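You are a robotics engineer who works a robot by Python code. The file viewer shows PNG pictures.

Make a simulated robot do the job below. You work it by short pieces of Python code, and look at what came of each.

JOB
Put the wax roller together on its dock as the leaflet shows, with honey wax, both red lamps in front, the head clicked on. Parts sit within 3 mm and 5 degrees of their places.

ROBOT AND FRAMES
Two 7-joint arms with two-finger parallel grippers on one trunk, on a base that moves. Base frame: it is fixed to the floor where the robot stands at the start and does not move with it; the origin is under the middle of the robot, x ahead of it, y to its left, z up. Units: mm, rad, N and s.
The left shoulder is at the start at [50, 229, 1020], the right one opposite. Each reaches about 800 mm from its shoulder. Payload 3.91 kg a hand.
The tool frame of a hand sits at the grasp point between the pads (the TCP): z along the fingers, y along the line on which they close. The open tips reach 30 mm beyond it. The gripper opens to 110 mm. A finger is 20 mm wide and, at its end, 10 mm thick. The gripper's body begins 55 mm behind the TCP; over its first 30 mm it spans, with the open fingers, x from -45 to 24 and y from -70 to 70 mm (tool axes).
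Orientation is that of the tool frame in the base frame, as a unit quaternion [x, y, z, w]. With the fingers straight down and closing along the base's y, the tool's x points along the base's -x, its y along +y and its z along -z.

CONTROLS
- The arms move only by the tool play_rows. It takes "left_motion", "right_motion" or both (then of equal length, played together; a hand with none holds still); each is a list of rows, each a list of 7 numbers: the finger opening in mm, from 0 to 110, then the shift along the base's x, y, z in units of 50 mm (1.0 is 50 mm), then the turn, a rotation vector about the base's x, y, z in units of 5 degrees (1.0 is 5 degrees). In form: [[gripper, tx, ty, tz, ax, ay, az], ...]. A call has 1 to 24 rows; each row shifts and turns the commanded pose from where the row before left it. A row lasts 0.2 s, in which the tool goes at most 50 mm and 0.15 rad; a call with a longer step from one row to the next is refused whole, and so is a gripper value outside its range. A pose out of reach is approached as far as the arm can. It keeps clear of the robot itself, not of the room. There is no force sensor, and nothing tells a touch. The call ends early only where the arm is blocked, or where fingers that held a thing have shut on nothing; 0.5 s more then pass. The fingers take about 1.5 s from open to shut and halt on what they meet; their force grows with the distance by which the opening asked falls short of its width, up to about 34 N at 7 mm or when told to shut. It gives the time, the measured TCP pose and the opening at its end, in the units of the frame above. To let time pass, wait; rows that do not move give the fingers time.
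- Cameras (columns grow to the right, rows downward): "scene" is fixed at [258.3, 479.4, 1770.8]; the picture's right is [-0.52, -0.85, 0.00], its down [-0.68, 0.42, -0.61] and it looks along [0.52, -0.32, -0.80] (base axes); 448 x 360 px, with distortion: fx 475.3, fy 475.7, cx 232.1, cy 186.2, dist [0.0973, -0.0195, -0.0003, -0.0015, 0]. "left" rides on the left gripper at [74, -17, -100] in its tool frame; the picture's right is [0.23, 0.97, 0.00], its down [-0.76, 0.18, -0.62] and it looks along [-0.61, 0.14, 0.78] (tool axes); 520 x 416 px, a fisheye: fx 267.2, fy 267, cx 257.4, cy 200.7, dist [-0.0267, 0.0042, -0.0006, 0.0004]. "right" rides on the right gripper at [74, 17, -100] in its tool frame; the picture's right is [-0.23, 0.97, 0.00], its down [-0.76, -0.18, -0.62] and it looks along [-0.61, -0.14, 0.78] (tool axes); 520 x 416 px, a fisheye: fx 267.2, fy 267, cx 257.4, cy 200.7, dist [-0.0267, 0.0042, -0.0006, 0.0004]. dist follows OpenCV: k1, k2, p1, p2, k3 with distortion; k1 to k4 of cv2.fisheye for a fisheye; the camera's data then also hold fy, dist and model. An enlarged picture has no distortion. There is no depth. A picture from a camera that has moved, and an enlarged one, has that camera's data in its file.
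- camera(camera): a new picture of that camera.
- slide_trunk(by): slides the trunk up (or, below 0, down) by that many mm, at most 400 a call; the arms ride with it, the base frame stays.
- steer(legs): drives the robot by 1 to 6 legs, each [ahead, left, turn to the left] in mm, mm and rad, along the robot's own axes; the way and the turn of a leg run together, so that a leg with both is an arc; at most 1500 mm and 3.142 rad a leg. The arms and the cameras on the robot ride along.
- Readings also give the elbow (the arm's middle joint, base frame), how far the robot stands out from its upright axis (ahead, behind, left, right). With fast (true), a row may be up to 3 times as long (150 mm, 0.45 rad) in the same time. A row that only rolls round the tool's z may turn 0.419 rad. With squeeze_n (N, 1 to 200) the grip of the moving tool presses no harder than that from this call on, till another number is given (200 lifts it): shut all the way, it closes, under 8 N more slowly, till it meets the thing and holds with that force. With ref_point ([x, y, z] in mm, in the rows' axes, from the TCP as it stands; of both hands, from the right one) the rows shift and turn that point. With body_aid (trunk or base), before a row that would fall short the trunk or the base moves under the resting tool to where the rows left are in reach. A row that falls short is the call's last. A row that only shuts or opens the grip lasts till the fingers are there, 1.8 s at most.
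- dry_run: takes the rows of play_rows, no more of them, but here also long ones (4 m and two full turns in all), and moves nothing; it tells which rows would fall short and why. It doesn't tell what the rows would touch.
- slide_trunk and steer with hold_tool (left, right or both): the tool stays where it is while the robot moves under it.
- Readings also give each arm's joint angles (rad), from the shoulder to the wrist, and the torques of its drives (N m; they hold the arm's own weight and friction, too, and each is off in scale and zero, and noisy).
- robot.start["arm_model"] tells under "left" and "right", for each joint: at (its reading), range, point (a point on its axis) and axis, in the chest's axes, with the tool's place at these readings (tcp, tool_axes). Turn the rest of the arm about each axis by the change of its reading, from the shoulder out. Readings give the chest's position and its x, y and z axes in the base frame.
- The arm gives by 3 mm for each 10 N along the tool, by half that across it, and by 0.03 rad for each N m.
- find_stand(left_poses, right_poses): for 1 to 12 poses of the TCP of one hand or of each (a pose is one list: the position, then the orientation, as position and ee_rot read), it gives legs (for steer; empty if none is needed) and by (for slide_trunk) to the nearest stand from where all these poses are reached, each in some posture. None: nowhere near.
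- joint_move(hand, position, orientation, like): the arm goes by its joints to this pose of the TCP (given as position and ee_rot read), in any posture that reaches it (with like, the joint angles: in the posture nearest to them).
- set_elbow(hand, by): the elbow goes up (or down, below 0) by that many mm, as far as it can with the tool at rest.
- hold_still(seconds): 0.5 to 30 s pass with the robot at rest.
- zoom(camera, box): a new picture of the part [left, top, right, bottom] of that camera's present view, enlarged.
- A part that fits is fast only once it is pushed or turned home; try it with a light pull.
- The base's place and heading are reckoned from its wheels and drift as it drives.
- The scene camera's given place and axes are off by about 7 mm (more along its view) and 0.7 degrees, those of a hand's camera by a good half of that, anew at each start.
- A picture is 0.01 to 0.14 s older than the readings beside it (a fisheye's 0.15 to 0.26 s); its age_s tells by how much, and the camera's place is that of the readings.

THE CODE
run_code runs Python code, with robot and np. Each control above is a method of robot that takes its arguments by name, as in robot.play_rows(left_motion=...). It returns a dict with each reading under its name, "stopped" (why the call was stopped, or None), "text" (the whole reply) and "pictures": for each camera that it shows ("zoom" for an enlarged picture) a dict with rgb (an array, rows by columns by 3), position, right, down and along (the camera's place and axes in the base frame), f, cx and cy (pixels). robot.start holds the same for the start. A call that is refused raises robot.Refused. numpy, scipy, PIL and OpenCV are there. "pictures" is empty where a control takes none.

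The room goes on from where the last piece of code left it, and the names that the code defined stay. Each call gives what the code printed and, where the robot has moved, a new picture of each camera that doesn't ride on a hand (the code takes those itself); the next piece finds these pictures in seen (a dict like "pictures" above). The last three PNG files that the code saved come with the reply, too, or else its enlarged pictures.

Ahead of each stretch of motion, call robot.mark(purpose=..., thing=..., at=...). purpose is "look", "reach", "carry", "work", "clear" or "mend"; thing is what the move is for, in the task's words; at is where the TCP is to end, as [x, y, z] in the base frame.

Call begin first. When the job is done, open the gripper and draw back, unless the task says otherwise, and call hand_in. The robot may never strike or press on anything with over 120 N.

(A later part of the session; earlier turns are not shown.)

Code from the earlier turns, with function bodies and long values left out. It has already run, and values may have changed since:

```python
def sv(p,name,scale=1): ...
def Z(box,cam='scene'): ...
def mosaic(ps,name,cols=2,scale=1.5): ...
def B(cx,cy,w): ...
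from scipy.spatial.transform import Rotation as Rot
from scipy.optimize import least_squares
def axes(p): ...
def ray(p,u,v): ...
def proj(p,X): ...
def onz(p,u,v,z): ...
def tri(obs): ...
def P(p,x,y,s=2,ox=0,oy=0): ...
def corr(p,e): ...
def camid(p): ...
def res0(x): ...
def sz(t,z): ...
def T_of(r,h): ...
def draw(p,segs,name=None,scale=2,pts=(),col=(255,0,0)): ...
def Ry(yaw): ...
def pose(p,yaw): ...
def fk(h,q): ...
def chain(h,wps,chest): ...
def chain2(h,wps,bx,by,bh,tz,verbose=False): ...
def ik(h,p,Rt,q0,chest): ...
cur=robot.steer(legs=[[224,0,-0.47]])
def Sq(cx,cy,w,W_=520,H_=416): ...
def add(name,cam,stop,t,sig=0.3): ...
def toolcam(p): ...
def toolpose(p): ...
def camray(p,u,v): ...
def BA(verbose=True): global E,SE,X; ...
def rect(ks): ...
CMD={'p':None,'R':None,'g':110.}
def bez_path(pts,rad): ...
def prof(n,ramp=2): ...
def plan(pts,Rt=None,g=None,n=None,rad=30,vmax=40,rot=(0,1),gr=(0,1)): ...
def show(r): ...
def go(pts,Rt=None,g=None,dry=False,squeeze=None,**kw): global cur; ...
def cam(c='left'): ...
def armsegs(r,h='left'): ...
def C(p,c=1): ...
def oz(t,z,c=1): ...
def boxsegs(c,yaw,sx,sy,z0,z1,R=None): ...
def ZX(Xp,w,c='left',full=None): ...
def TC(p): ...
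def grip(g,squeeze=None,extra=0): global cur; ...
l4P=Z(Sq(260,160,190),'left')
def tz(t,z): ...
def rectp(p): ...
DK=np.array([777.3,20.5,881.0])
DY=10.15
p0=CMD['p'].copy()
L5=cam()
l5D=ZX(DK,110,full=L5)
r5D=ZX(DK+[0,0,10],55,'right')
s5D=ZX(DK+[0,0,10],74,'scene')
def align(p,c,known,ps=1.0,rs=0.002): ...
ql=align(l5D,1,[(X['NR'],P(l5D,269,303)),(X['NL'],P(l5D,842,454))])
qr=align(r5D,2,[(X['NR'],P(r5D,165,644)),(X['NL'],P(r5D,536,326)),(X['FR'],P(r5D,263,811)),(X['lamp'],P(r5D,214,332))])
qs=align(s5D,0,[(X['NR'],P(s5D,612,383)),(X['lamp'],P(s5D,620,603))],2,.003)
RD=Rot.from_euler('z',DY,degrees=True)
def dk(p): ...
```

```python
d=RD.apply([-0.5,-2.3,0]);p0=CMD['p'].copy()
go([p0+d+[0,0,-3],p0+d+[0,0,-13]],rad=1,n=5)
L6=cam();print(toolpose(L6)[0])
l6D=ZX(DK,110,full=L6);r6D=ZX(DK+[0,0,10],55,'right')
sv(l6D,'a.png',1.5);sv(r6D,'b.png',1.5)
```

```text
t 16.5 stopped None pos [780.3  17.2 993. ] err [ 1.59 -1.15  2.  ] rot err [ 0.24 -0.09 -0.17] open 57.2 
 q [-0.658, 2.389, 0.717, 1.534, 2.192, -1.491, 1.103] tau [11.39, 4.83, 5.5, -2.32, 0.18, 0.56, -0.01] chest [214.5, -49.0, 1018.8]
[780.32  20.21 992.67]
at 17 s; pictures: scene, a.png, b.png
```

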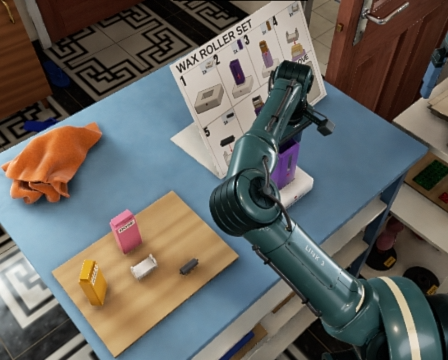

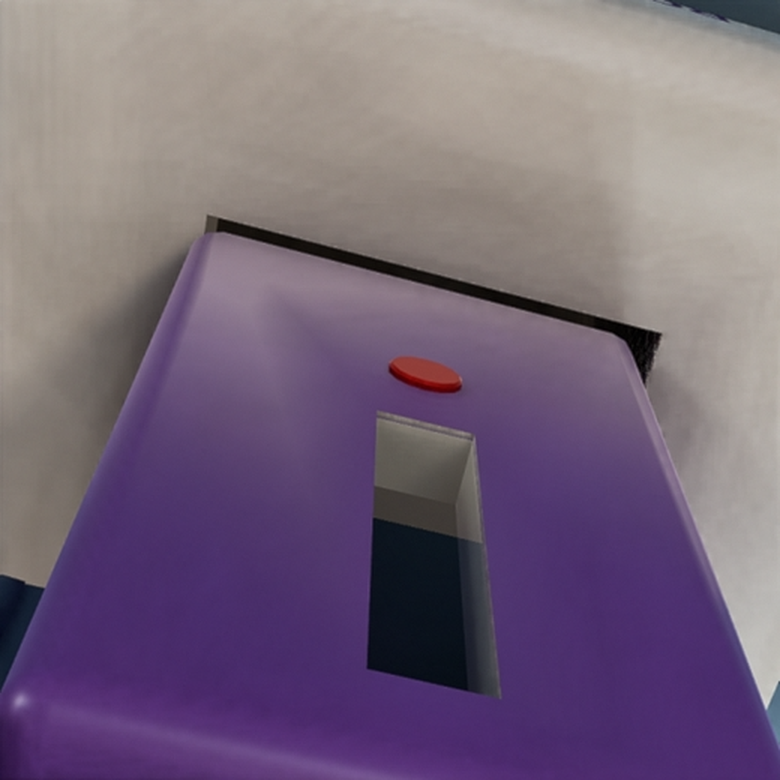

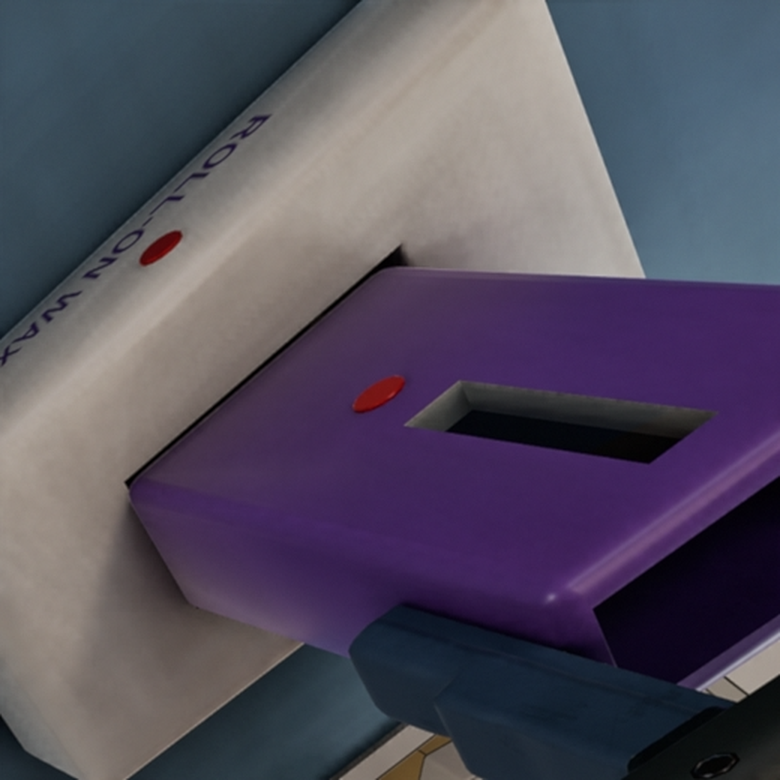

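```python
def Q(p,x,y): return P(p,x,y,1.5)
ql=align(l6D,1,[(X['NR'],Q(l6D,207,214)),(X['NL'],Q(l6D,662,333))])
qr=align(r6D,2,[(X['NR'],Q(r6D,124,483)),(X['NL'],Q(r6D,402,244)),(X['lamp'],Q(r6D,160.5,248))])
for k,ob in dict(br=[Q(ql,377,410),Q(qr,404,427)],bl=[Q(ql,474,433),Q(qr,460,380)],tr=[Q(ql,367,668),Q(qr,650,464)],tl=[Q(ql,502,699),Q(qr,719,412)],lamp=[Q(ql,425.5,374),Q(qr,378,394)]).items():
    x,e=tri(ob);print(k,dk(x),e)
for z in (881,882.5):
    print('bottom front edge',[dk(onz(*Q(ql,*xy),z)) for xy in [(225,233),(610,333)]],[dk(onz(*Q(qr,*xy),z)) for xy in [(140,477),(375,272)]])
    print('bottom side edge',[dk(onz(*Q(qr,*xy),z)) for xy in [(133,505),(183,596)]])
l6P=Z(Sq(260,160,190),'left');draw(TC(l6P),boxsegs([0,0,0],0,39,56.5,-8.3,115.5)+boxsegs([0,0,0],0,25.4,49.4,-8.3,-8.3),'a.png')
r6b=ZX(DK+RD.apply([5,-29,0]),26,'right');sv(r6b,'b.png',2)
```

```text
align 1 [-1.12 -0.01 -1.45] [ 0.03 -0.06  0.01] 2.5
align 2 [ 0.28 -0.18  0.74] [-0.03 -0.03  0.01] 1.4
br [-19.49  -7.14  53.8 ] [0.17, 0.17]
bl [-19.66   2.77  53.72] [0.33, 0.33]
tr [-19.69  -7.23 109.52] [0.36, 0.36]
tl [-19.32   2.76 108.89] [0.4, 0.4]
lamp [-19.85  -2.01  39.2 ] [0.31, 0.31]
bottom front edge [array([-18.91, -26.82,   0.  ]), array([-18.93,  22.78,   0.  ])] [array([-18.86, -26.55,   0.  ]), array([-19.56,  23.69,   0.  ])]
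bottom side edge [array([-14.27, -30.12,   0.  ]), array([ 14.77, -30.58,   0.  ])]
bottom front edge [array([-19.26, -26.75,   1.5 ]), array([-19.28,  22.49,   1.5 ])] [array([-19.74, -27.07,   1.5 ]), array([-20.44,  22.99,   1.5 ])]
bottom side edge [array([-15.17, -30.63,   1.5 ]), array([ 13.76, -31.09,   1.5 ])]
at 17 s; pictures: a.png, b.png
```

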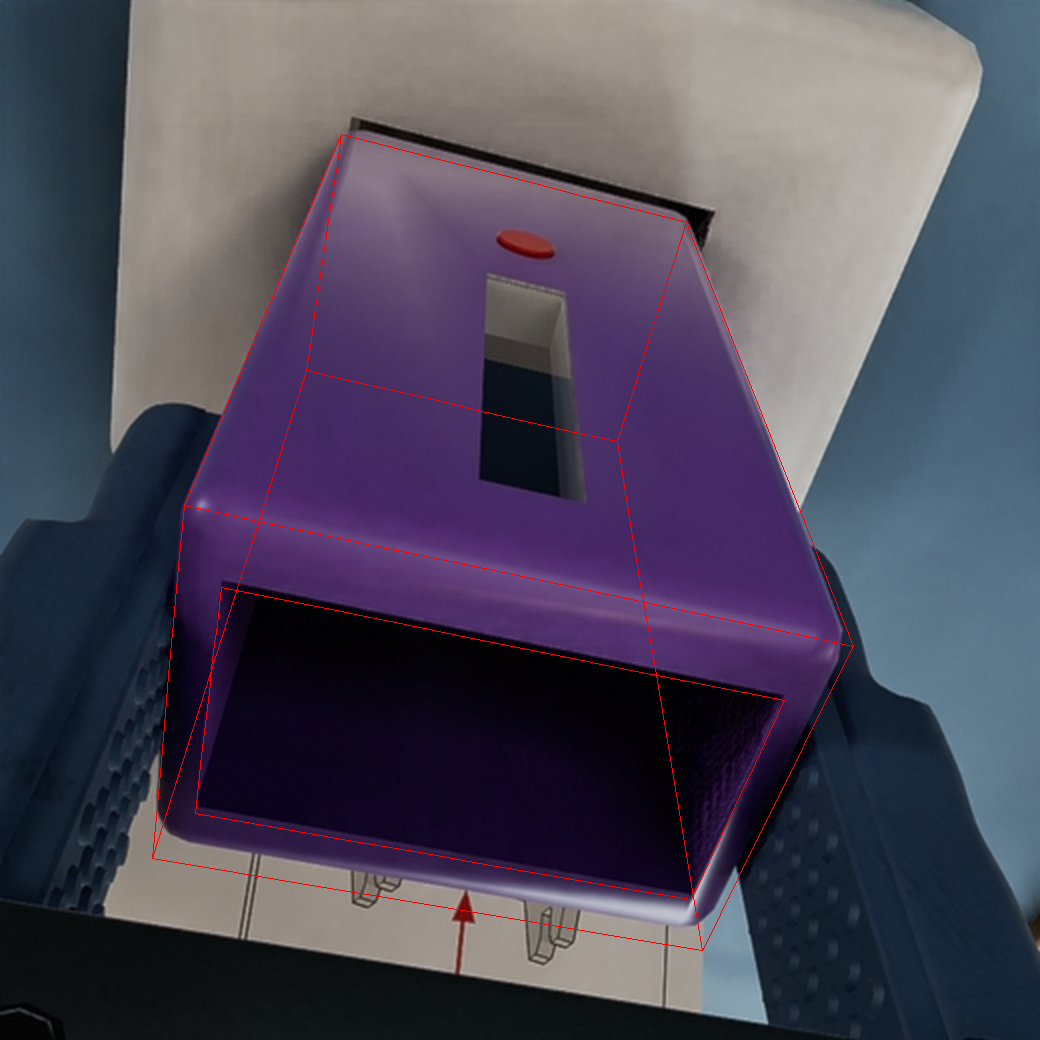

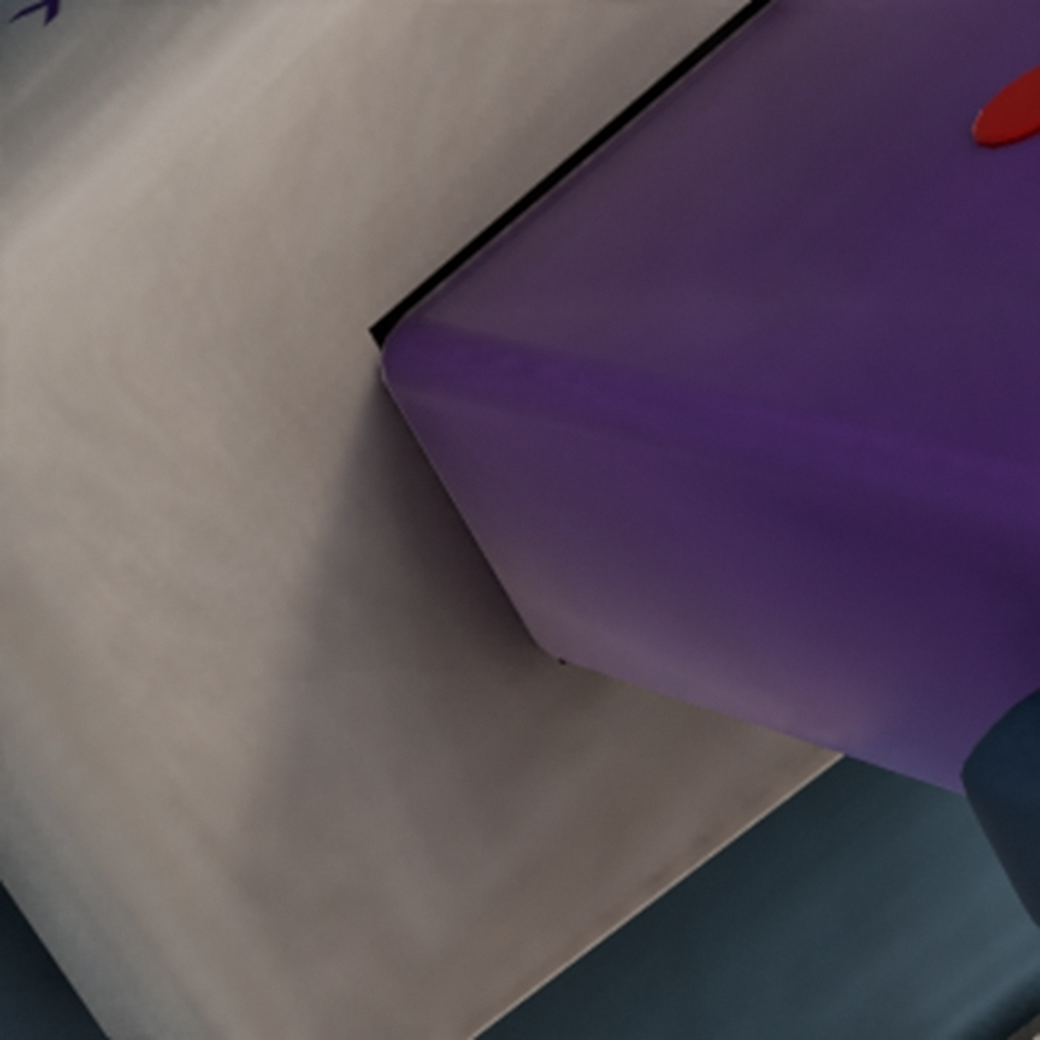

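```python
d=RD.apply([-0.2,1.6,0]);p0=CMD['p'].copy()
go([p0+d+[0,0,0.5],p0+d+[0,0,-2]],rad=0.5,n=3)
l7D=ZX(DK,110);r7D=ZX(DK+[0,0,10],55,'right')
sv(l7D,'a.png',1.5);sv(r7D,'b.png',1.5)
```

```text
t 17.3 stopped None pos [780.5  19.2 991.6] err [ 2.27 -0.69  2.6 ] rot err [-0.11 -0.01 -0.17] open 57.2 
 q [-0.656, 2.381, 0.716, 1.546, 2.189, -1.482, 1.107] tau [12.78, 4.83, 6.2, -3.48, -0.14, 0.07, -0.07] chest [214.7, -49.2, 1018.6]
at 17 s; pictures: scene, a.png, b.png
```

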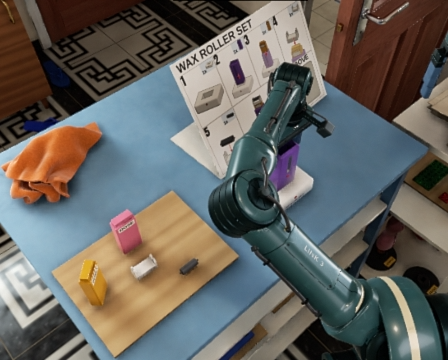

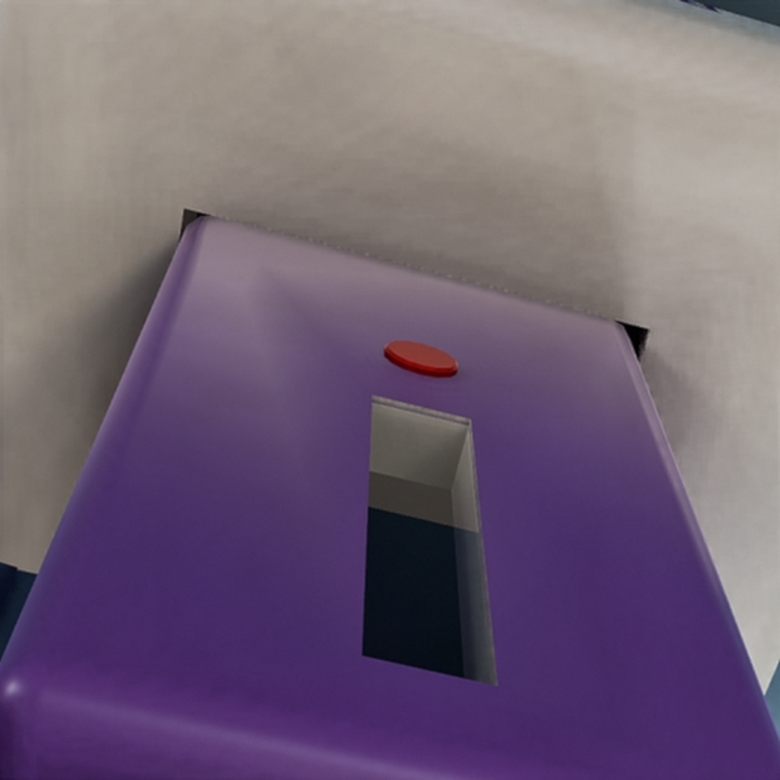

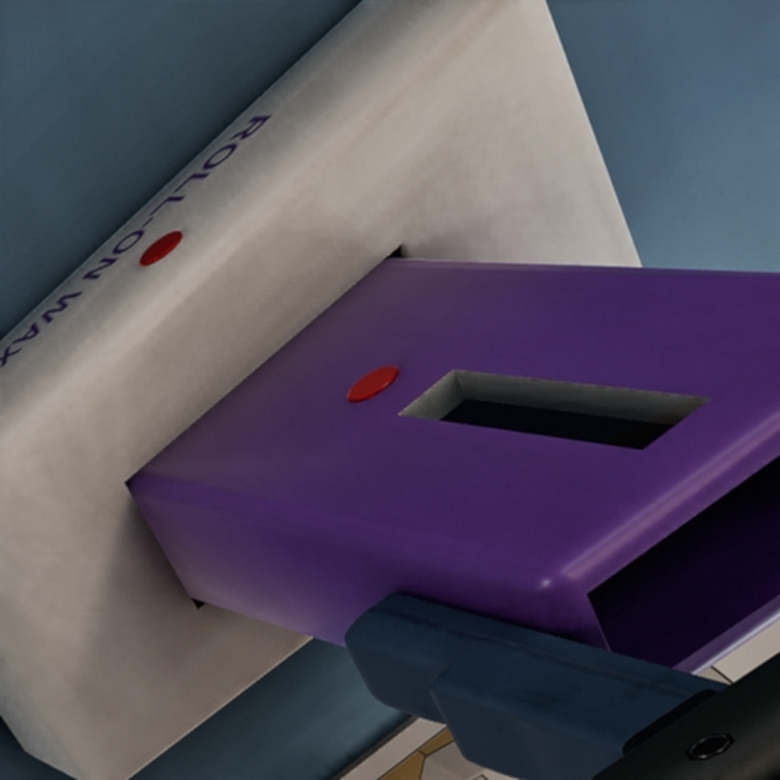

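```python
def sync(): CMD['p']=np.array(cur['left_position'],float)
sync();p0=CMD['p'].copy()
go([p0+[-0.2,0.3,-22]],n=6)
l8D=ZX(DK,110);r8D=ZX(DK+[0,0,10],55,'right')
sv(l8D,'a.png',1.5);sv(r8D,'b.png',1.5)
```

```text
t 18.7 stopped None pos [778.3  19.5 969.3] err [-2.   0.  -0.3] rot err [ 0.01 -0.11 -0.17] open 57.2 
 q [-0.677, 2.368, 0.698, 1.581, 2.166, -1.433, 1.122] tau [9.62, 4.92, 4.82, -2.12, 0.09, 0.09, -0.09] chest [214.3, -49.2, 1018.9]
at 19 s; pictures: scene, a.png, b.png
```

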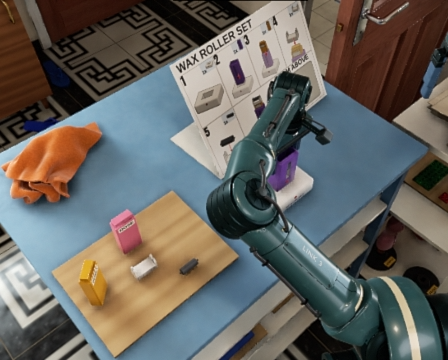

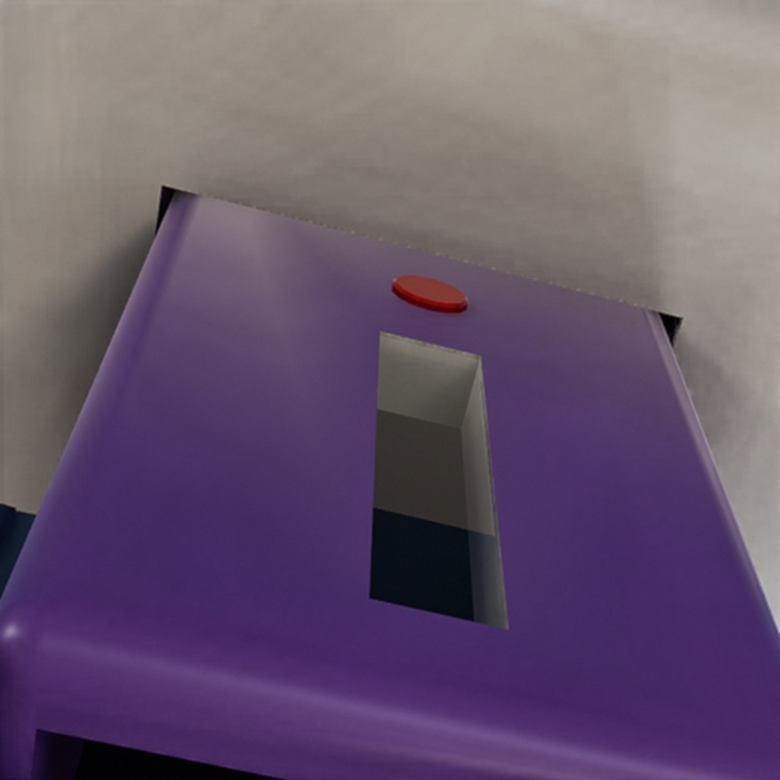

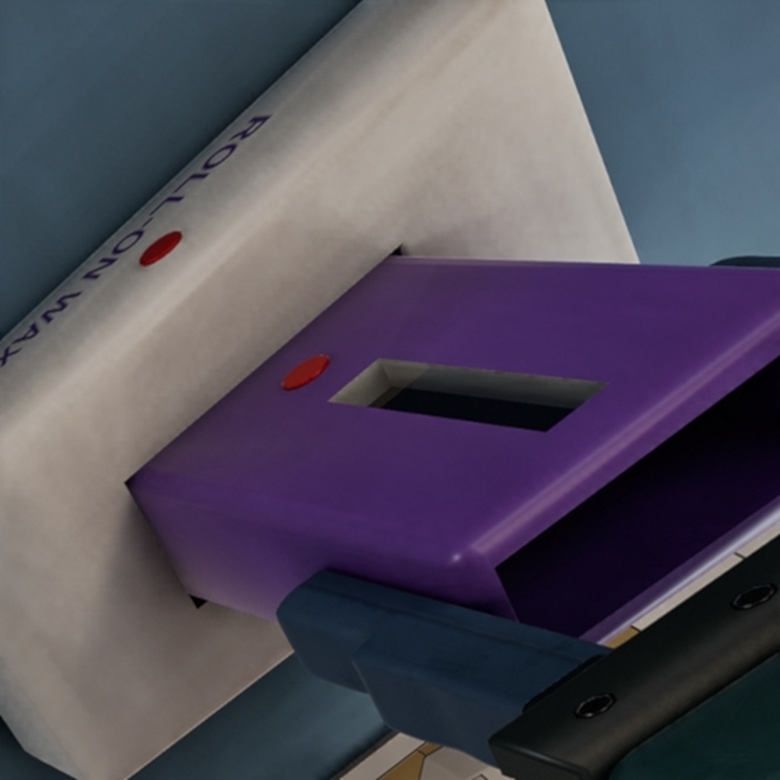

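```python
robot.mark(purpose='clear',thing='purple heater',at=[778,20,1025])
grip(70)
cur9=cur;l9=Z(Sq(260,160,190),'left');r9=ZX(DK+[0,0,90],60,'right');r9D=ZX(DK+[0,0,10],55,'right');s9=ZX(DK+[0,0,60],74,'scene')
sync();p0=CMD['p'].copy()
HO=np.array([751.3,489.6,961.2]);HY=54.6
robot.mark(purpose='reach',thing='honey wax cartridge',at=[751,490,967])
go([p0+[0,0,75],[HO[0],HO[1],1040],[HO[0],HO[1],1003]],Ry(HY),70,rad=[28,30],rot=(.13,.9),vmax=42)
L10=cam();l10=ZX(HO+[0,0,-30],130,full=L10)
draw(C(l10),boxsegs(HO,HY,23,47,-10,-115)+boxsegs(HO,HY,16.5,40,0,-10),'a.png');sv(l9,'b.png',2);sv(r9,'c.png',2)
```

```text
t 19.4 stopped None pos [779.3  20.4 968.1] err [-1.   0.9 -1.5] rot err [ 0.    0.   -0.17] open 69.4 
 q [-0.681, 2.368, 0.696, 1.585, 2.164, -1.428, 1.122] tau [12.98, 4.44, 5.89, -2.9, -0.11, 0.05, -0.03] chest [214.5, -49.2, 1018.6]
t 22.9 stopped None pos [ 754.1  489.  1003.3] err [ 2.8 -0.6  0.3] rot err [ 0.05 -0.1  -0.19] open 69.4 
 q [0.34, 1.929, -0.316, 0.979, 1.831, -1.791, 0.726] tau [3.31, 14.2, 5.59, -1.1, -0.1, 0.05, -0.01] chest [214.2, -49.1, 1017.1]
at 23 s; pictures: scene, a.png, b.png, c.png
```

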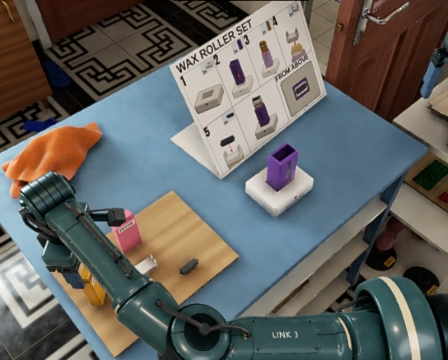

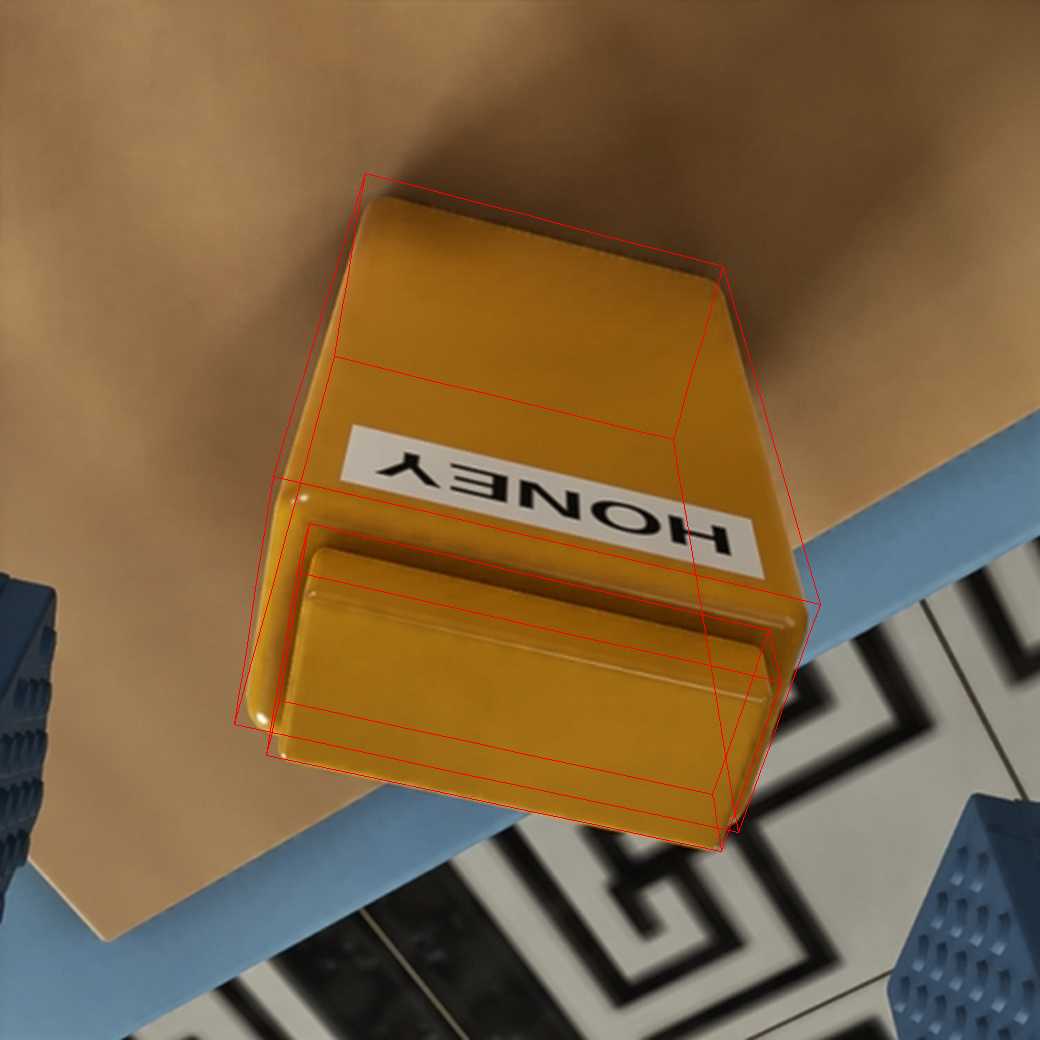

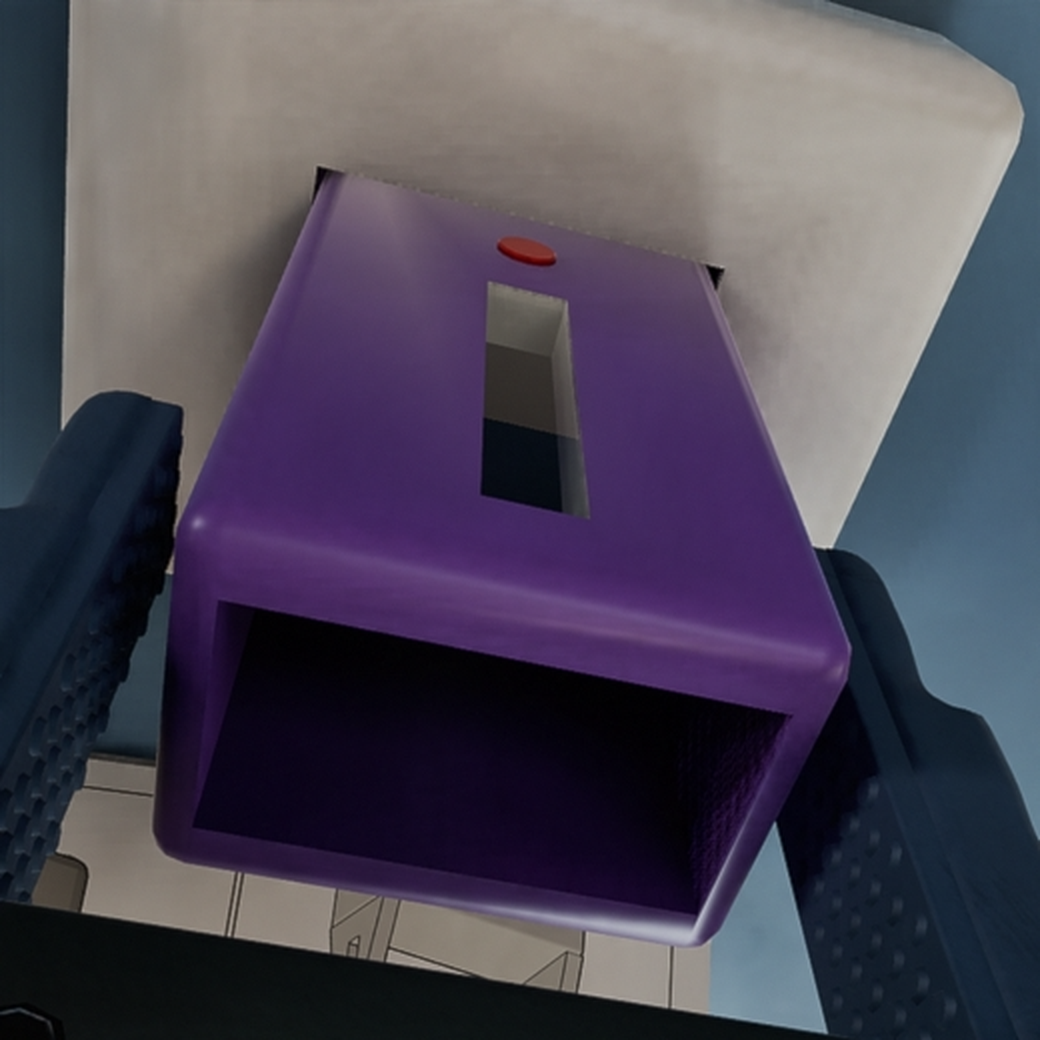

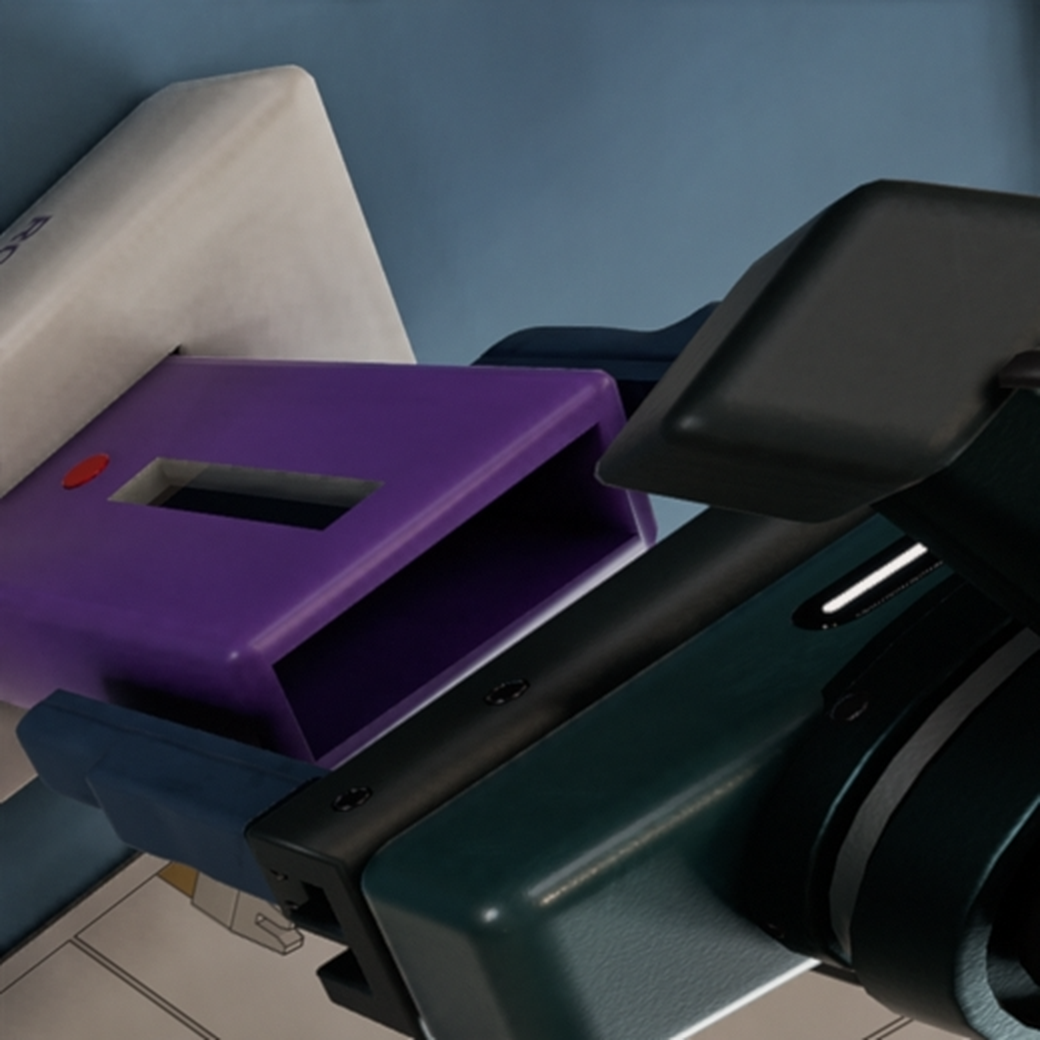

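```python
def W_(r,pt): 
    p,R=T_of(r,'left');return p+R.apply(pt)
for z in (41,42.1,43):
    c=rectp([tz(P(l10,*xy),z) for xy in [(278,757),(308,590),(773,700),(721,850)]]);print(W_(cur,c))
def tx(t,x):
    o,d=ray(TC(t[0]),t[1],t[2]);return o+d*(x-o[0])/d[0]
print('label',[tz(P(l10,*xy),1003.3-z) for xy,z in [((340,481),947.2),((765,579),947.2),((353,424),933.5),((751,520),933.5)]])
print('bottom',[tz(P(l10,*xy),1003.3-848) for xy in [(390,196),(710,279)]])
print('mouth')
for z in (-8,-9,-10):
    c=rectp([tz(P(l9,*xy),z) for xy in [(193,827),(218,600),(794,716),(696,915)]]);print(W_(cur9,c))
r10=ZX(DK+[0,0,95],36,'right');s10=ZX(DK+[0,0,50],74,'scene')
sv(r10,'a.png',2);sv(s10,'b.png',2.5)
```

```text
centre [ 1.12  1.23 41.  ] sides 14.72 38.38 angles 0.11 90.28
[752.52 488.84 962.3 ]
centre [ 0.58  1.36 42.1 ] sides 14.84 38.68 angles 0.11 90.28
[752.74 489.36 961.2 ]
centre [ 0.13  1.46 43.  ] sides 14.93 38.93 angles 0.11 90.28
[752.92 489.79 960.3 ]
label [array([ 12.07, -17.18,  56.1 ]), array([12.22, 19.99, 56.1 ]), array([ 12.23, -17.15,  69.8 ]), array([12.17, 20.07, 69.8 ])]
bottom [array([ 11.6 , -18.82, 155.3 ]), array([ 11.57,  23.04, 155.3 ])]
mouth
centre [-1.81  0.65 -8.  ] sides 26.03 50.96 angles 0.16 90.17
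[780.97  21.35 976.1 ]
centre [-1.01  0.48 -9.  ] sides 25.74 50.39 angles 0.16 90.17
[780.21  21.04 977.1 ]
centre [ -0.2    0.31 -10.  ] sides 25.45 49.83 angles 0.16 90.17
[779.45  20.74 978.1 ]
at 23 s; pictures: a.png, b.png
```

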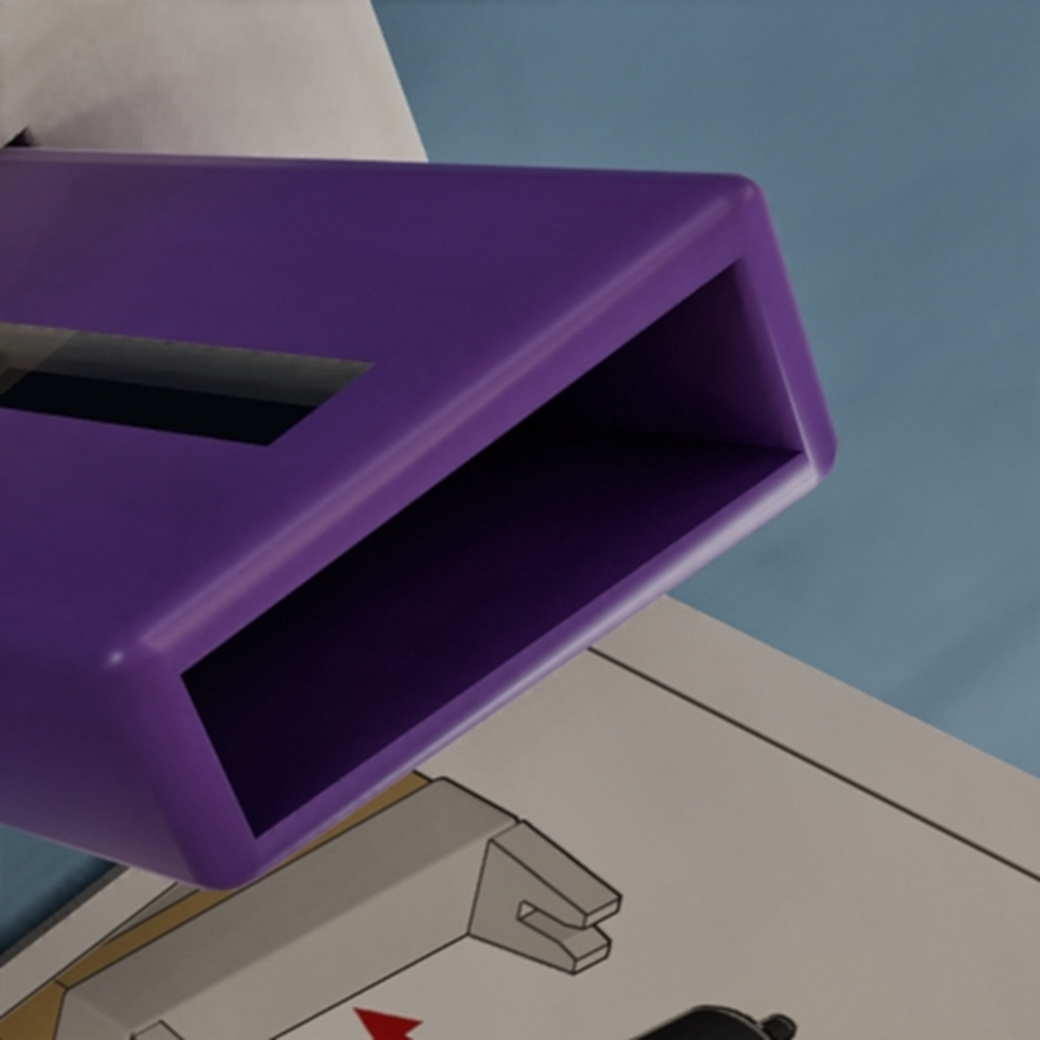

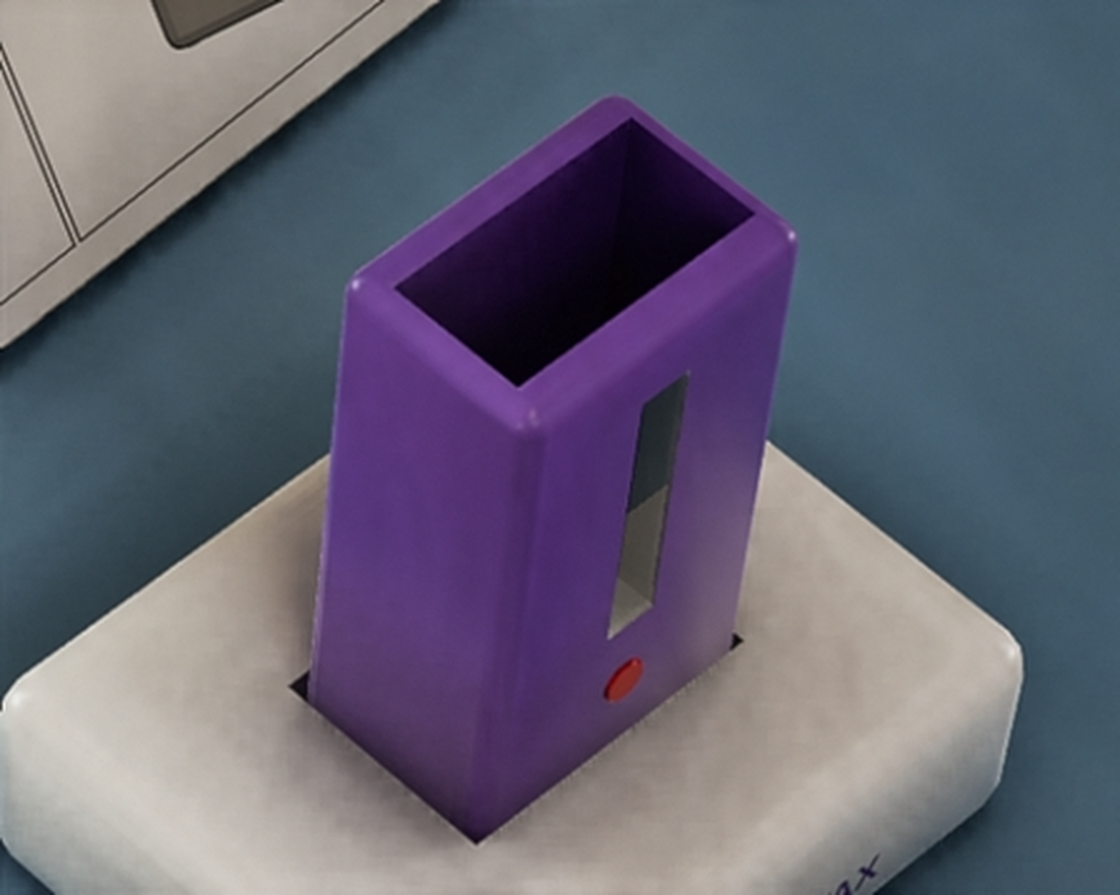

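```python
qs=align(s10,0,[(X['NR'],P(s10,745,641,2.5)),(X['NL'],P(s10,477,845,2.5)),(X['FL'],P(s10,289,686,2.5))],2,.003)
qr=align(r10,2,[(X['NL'],P(r10,24,129))])
for k,a,b in [('MNR',(757,213),(180,676)),('MFR',(632,117),(256,839)),('MFL',(393,288),(804,452)),('MNL',(519,387),(740,258))]:
    X[k],e=tri([P(qs,*a,2.5),P(qr,*b)]);print(k,dk(X[k]),e)
MC=rect(['MNR','MFR','MFL','MNL'])
sync();tgt=W_(cur,[0.7,1.4,0])
go([[tgt[0],tgt[1],988],[tgt[0],tgt[1],966.5]],vmax=15,rad=5)
grip(34)
l11=Z(Sq(260,140,140),'left');draw(TC(l11),boxsegs([0,0,0],0,22,46,15.3,120.4)+boxsegs([0,0,0],0,15,39,5.3,5.3),'a.png')
```

```text
align 0 [ 1.28 -0.71  2.36] [0.07 0.09 0.01] 3.1
align 2 [-0.07  0.17  0.19] [-0.02 -0.02  0.01] 0.1
MNR [-13.35 -24.85  98.84] [0.17, 0.17]
MFR [ 11.8  -24.78  98.86] [0.13, 0.13]
MFL [11.98 24.49 98.76] [0.23, 0.23]
MNL [-13.27  24.23  98.71] [0.18, 0.18]
centre [776.64  20.15 979.79] sides 25.2 49.17 angles 10.52 100.0
t 24.0 stopped None pos [749.4 488.2 964.4] err [-3.15 -1.05 -2.1 ] rot err [ 0.05 -0.1  -0.19] open 69.4 
 q [0.496, 1.913, -0.532, 1.079, 1.84, -1.7, 0.761] tau [3.61, 13.37, 6.0, -1.19, -0.01, 0.01, -0.02] chest [214.3, -49.0, 1017.3]
t 24.8 stopped None pos [749.5 488.  964.5] err [-3.05 -1.25 -2.  ] rot err [ 0.05 -0.1  -0.19] open 47.4 
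 q [0.496, 1.913, -0.532, 1.079, 1.84, -1.7, 0.761] tau [3.25, 13.32, 5.93, -1.4, -0.08, -0.05, -0.04] chest [214.3, -49.1, 1017.3]
at 25 s; pictures: scene, a.png
```

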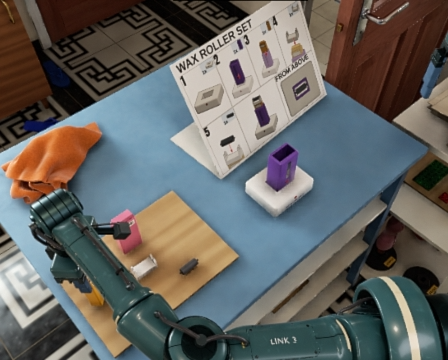

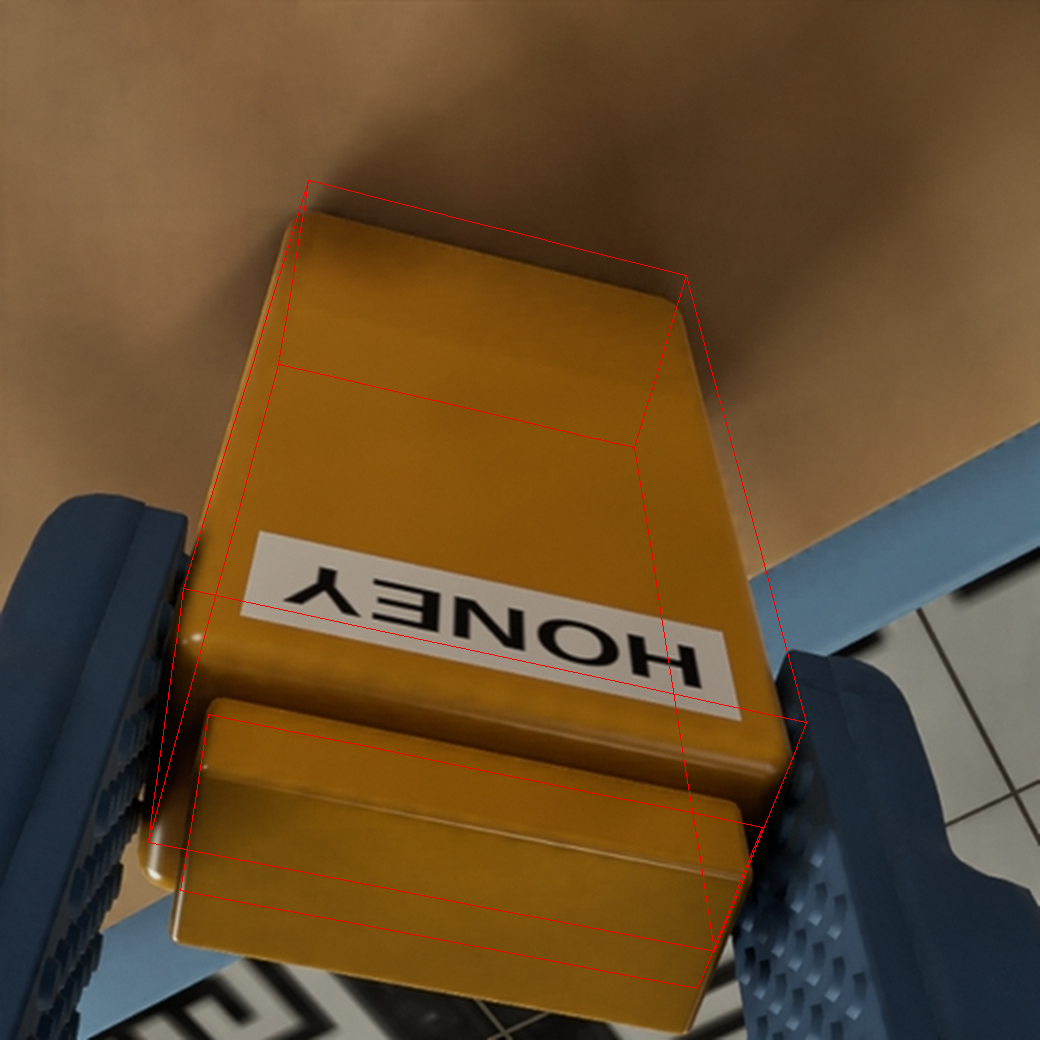

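```python
for z in (2.3,3.3,4.3): c=rectp([tz(P(l11,*xy),z) for xy in [(171,942),(199,765),(753,879),(692,1035)]])
print('label',[tz(P(l11,*xy),964.5-z) for xy,z in [((240,615),947.2),((742,722),947.2),((259,531),933.5),((722,632),933.5)]])
print('bottom',[tz(P(l11,*xy),964.5-848) for xy in [(320,211),(665,296)]])
CMD['p']=np.array([748.45,489.65,965.1])+[1.7,-0.25,0.3];p0=CMD['p'].copy()
MR=np.array([779.0,20.5,978.8])  # mouth as the left hand reads it
tg=MR-Ry(DY).apply([-2.6,-0.2,0])+[0,0,118.4+5]
print(tg)
go([p0+[0,0,145],[tg[0],tg[1],1122],tg],Ry(DY+.15),rad=[35,16],rot=(.15,.88),vmax=42,dry=True)
```

```text
centre [-2.27 -0.05  2.3 ] sides 14.95 38.84 angles -0.28 89.95
centre [-2.99  0.1   3.3 ] sides 15.1 39.23 angles -0.28 89.95
centre [-3.72  0.24  4.3 ] sides 15.25 39.62 angles -0.28 89.95
label [array([  8.84, -18.95,  17.3 ]), array([ 8.86, 18.94, 17.3 ]), array([  9.02, -19.06,  31.  ]), array([ 9.14, 18.72, 31.  ])]
bottom [array([  9.12, -21.04, 116.5 ]), array([  9.23,  20.56, 116.5 ])]
[ 776.41   20.24 1102.2 ]
17 every row is in reach
at 25 s; pictures: scene
```

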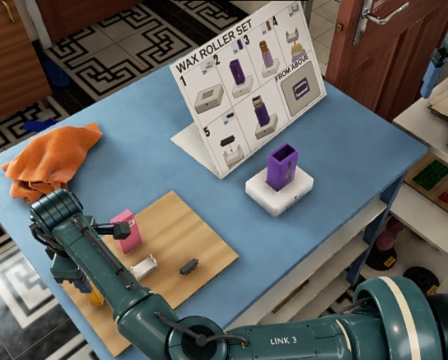

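```python
robot.mark(purpose='carry',thing='honey wax cartridge',at=[776,20,1015])
go([p0+[0,0,80],[tg[0]-5,tg[1]+110,1120],[tg[0],tg[1],1120],tg],Ry(DY+.15),rad=[40,45,14],rot=(.15,.88),vmax=42)
L12=cam();l12=ZX(MR+RD.apply([-10,0,0]),88,full=L12);r12=ZX(DK+[0,0,95],36,'right');s12=ZX(DK+[0,0,120],74,'scene');l12w=Z(Sq(260,140,140),'left')
sv(l12,'a.png',2);sv(r12,'b.png',2);sv(s12,'c.png',2)
```

```text
t 28.4 stopped None pos [ 773.6   21.2 1103.1] err [-2.81  0.96  0.9 ] rot err [-0.23 -0.02  0.25] open 47.4 
 q [-0.567, 2.471, 0.815, 1.307, 2.274, -1.754, 1.042] tau [13.3, 4.61, 5.25, -3.51, 0.02, 0.03, -0.08] chest [213.7, -49.8, 1020.7]
at 28 s; pictures: scene, a.png, b.png, c.png
```

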